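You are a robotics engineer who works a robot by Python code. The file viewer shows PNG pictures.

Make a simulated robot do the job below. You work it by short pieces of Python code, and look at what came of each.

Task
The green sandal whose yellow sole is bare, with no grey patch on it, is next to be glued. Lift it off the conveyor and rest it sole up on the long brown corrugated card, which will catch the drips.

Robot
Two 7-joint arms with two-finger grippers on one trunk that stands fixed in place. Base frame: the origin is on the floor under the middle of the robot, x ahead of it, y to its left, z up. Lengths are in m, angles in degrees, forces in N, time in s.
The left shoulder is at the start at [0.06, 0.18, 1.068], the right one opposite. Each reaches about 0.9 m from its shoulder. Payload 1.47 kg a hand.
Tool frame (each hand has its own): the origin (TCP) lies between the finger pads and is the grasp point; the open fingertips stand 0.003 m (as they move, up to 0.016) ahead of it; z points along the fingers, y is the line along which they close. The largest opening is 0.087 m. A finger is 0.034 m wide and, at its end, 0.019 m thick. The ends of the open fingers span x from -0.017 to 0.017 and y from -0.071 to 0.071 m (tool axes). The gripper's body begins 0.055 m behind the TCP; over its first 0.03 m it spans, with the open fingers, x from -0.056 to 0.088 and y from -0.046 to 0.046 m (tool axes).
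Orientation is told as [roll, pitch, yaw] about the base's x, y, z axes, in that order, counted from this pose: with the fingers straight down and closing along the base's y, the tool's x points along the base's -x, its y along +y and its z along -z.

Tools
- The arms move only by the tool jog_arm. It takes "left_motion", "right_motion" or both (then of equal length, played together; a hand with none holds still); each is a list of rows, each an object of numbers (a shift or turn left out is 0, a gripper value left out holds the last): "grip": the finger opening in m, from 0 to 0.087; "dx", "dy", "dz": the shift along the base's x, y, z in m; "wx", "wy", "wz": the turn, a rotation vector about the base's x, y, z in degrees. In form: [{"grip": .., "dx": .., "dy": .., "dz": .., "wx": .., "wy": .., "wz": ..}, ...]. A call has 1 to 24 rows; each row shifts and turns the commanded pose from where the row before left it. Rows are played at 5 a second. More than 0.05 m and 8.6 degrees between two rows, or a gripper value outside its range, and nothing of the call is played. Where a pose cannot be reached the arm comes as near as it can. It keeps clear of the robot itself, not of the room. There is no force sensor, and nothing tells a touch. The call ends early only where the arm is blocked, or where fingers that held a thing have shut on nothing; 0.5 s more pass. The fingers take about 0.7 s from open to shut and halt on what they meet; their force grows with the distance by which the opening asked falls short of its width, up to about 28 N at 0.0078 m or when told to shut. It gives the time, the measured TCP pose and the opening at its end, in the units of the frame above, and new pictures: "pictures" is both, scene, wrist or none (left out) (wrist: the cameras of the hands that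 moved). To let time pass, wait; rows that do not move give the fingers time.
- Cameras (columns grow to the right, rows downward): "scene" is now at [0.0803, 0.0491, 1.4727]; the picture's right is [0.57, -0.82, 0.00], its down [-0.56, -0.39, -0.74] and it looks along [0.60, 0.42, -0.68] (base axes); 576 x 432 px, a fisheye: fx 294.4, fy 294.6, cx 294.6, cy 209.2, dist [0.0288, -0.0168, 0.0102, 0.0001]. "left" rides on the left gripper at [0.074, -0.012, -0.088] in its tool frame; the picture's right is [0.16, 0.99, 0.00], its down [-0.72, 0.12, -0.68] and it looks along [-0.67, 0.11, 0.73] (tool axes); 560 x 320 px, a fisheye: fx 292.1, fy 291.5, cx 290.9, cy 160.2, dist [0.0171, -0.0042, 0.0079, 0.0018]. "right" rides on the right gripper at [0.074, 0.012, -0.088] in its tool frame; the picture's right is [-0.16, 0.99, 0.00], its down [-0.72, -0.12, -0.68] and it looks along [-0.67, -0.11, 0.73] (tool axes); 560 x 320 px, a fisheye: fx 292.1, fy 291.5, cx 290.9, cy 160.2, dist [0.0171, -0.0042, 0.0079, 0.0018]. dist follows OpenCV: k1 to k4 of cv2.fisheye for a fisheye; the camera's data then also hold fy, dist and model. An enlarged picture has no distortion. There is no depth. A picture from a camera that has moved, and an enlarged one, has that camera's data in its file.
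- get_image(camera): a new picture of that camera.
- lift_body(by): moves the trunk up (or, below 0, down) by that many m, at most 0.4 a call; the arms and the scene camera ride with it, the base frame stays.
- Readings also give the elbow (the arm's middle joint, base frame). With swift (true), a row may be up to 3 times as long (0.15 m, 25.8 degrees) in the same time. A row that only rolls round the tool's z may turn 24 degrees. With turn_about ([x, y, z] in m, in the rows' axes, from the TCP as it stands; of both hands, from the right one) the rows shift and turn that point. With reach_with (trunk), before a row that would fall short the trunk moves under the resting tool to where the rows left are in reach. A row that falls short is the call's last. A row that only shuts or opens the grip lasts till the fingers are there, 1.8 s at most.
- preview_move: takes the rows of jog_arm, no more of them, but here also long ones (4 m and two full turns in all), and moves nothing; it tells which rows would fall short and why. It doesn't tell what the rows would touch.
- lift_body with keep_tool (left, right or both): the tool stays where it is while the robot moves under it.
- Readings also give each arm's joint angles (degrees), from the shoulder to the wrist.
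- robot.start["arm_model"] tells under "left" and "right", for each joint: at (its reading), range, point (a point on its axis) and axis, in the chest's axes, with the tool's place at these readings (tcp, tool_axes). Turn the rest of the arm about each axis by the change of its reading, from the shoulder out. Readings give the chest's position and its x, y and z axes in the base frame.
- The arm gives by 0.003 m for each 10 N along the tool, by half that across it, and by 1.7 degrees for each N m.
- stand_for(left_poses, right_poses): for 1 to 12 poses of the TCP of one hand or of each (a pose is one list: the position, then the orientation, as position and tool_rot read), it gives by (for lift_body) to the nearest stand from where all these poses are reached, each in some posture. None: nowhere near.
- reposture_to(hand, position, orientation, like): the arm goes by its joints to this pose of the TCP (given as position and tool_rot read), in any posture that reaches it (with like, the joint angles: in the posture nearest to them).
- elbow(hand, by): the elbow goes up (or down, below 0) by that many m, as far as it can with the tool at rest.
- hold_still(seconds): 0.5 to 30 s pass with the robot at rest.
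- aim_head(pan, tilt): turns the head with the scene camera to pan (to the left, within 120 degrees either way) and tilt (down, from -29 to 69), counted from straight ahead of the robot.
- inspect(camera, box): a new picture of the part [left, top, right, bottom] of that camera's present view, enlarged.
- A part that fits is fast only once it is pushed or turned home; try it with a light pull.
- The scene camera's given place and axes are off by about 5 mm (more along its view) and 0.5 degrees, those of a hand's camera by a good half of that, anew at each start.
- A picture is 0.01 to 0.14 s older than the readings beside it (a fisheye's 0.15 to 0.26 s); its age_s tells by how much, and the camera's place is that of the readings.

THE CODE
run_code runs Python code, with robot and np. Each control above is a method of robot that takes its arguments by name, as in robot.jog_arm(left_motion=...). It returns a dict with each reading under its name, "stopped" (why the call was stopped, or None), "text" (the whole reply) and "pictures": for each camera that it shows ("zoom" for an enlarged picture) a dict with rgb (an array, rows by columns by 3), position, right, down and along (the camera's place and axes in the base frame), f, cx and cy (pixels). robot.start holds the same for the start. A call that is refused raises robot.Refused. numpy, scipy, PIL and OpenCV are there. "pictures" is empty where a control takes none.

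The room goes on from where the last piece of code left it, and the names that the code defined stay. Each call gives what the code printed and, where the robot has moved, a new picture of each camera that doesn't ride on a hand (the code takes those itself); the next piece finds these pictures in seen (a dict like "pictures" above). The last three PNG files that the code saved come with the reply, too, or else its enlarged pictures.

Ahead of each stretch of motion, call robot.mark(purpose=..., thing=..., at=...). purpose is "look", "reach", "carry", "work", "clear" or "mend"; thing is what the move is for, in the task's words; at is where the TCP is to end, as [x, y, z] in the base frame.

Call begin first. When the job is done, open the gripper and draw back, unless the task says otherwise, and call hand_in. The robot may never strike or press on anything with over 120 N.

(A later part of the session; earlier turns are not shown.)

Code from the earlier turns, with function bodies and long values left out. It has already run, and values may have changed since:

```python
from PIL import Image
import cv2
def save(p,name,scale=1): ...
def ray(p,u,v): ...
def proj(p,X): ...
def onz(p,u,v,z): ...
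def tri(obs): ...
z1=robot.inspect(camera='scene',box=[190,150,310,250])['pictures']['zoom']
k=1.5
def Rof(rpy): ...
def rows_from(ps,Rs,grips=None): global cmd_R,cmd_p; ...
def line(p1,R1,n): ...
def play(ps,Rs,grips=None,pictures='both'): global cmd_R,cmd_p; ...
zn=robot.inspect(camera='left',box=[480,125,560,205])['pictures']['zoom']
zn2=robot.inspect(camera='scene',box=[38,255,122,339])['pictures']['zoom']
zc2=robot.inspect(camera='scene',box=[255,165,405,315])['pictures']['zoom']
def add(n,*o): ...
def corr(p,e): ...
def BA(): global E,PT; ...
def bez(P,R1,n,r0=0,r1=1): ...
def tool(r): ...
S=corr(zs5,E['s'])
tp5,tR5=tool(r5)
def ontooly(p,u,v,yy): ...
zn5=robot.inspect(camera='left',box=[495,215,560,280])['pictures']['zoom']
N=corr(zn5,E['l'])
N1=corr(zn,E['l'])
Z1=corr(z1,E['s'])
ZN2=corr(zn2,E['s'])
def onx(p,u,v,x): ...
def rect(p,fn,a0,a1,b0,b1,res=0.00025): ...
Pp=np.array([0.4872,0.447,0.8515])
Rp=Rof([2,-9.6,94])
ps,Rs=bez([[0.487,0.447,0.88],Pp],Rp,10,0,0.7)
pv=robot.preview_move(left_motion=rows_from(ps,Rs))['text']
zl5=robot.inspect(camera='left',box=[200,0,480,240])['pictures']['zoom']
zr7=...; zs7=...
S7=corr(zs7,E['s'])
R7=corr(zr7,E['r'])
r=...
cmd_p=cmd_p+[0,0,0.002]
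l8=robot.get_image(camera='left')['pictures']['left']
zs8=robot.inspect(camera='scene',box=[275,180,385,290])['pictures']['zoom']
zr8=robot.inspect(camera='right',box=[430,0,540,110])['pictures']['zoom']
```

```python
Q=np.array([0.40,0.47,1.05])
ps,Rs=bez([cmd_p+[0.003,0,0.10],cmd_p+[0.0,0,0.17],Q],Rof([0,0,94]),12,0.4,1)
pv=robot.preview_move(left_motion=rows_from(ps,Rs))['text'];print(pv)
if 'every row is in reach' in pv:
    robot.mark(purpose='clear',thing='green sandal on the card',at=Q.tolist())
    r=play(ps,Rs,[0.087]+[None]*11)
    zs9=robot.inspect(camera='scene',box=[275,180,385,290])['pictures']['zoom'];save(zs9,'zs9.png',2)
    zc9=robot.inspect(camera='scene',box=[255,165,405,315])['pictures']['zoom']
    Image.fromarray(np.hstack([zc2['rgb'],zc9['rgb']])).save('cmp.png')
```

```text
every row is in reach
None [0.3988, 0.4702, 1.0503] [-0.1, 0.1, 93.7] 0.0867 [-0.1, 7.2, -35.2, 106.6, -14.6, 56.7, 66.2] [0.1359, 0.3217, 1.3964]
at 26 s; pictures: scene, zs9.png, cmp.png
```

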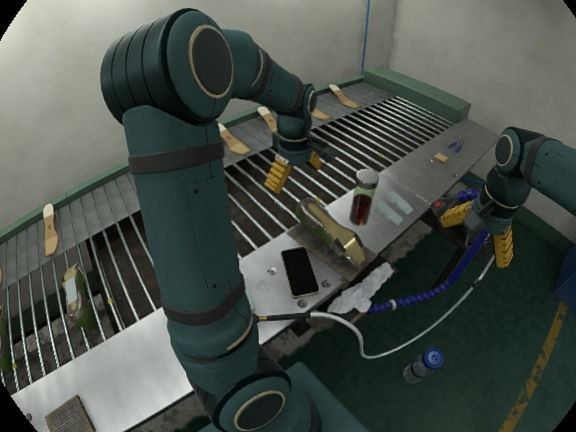

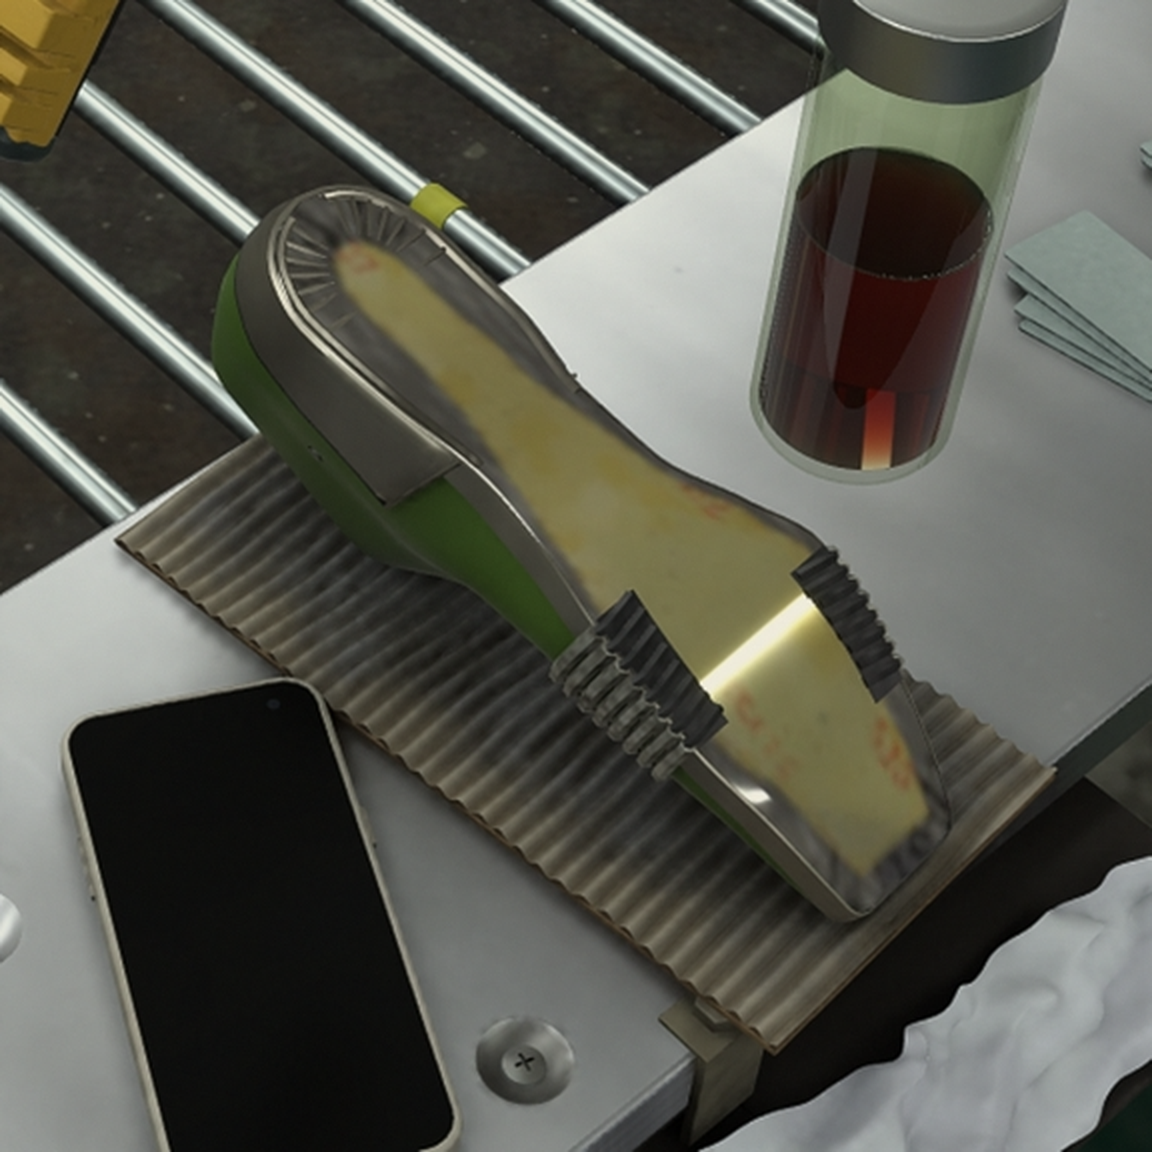

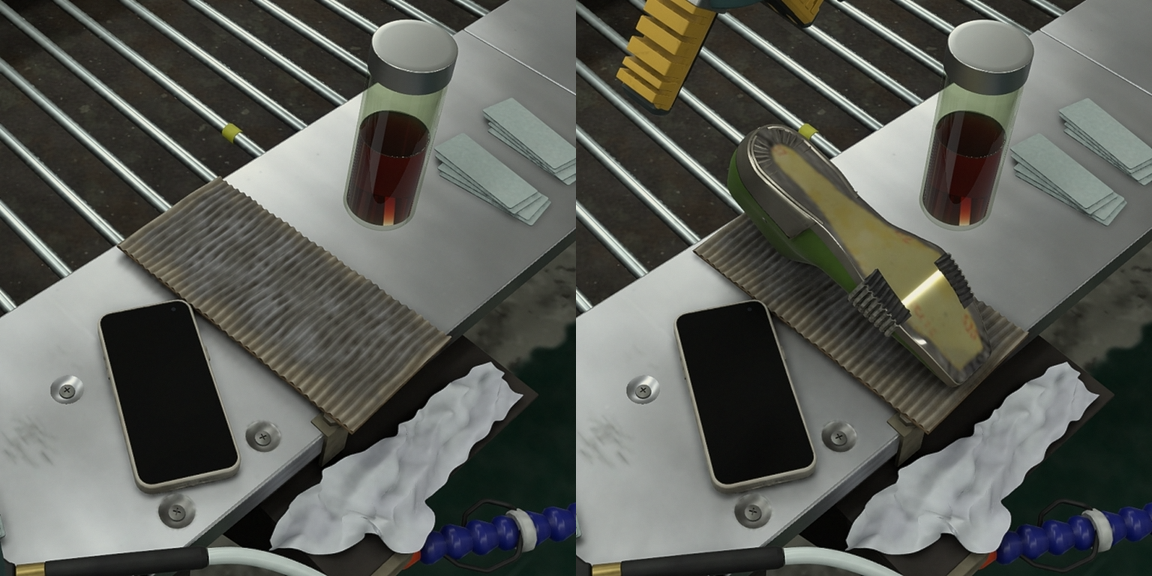

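Request:
hand_in()

```text
Handed in.
```

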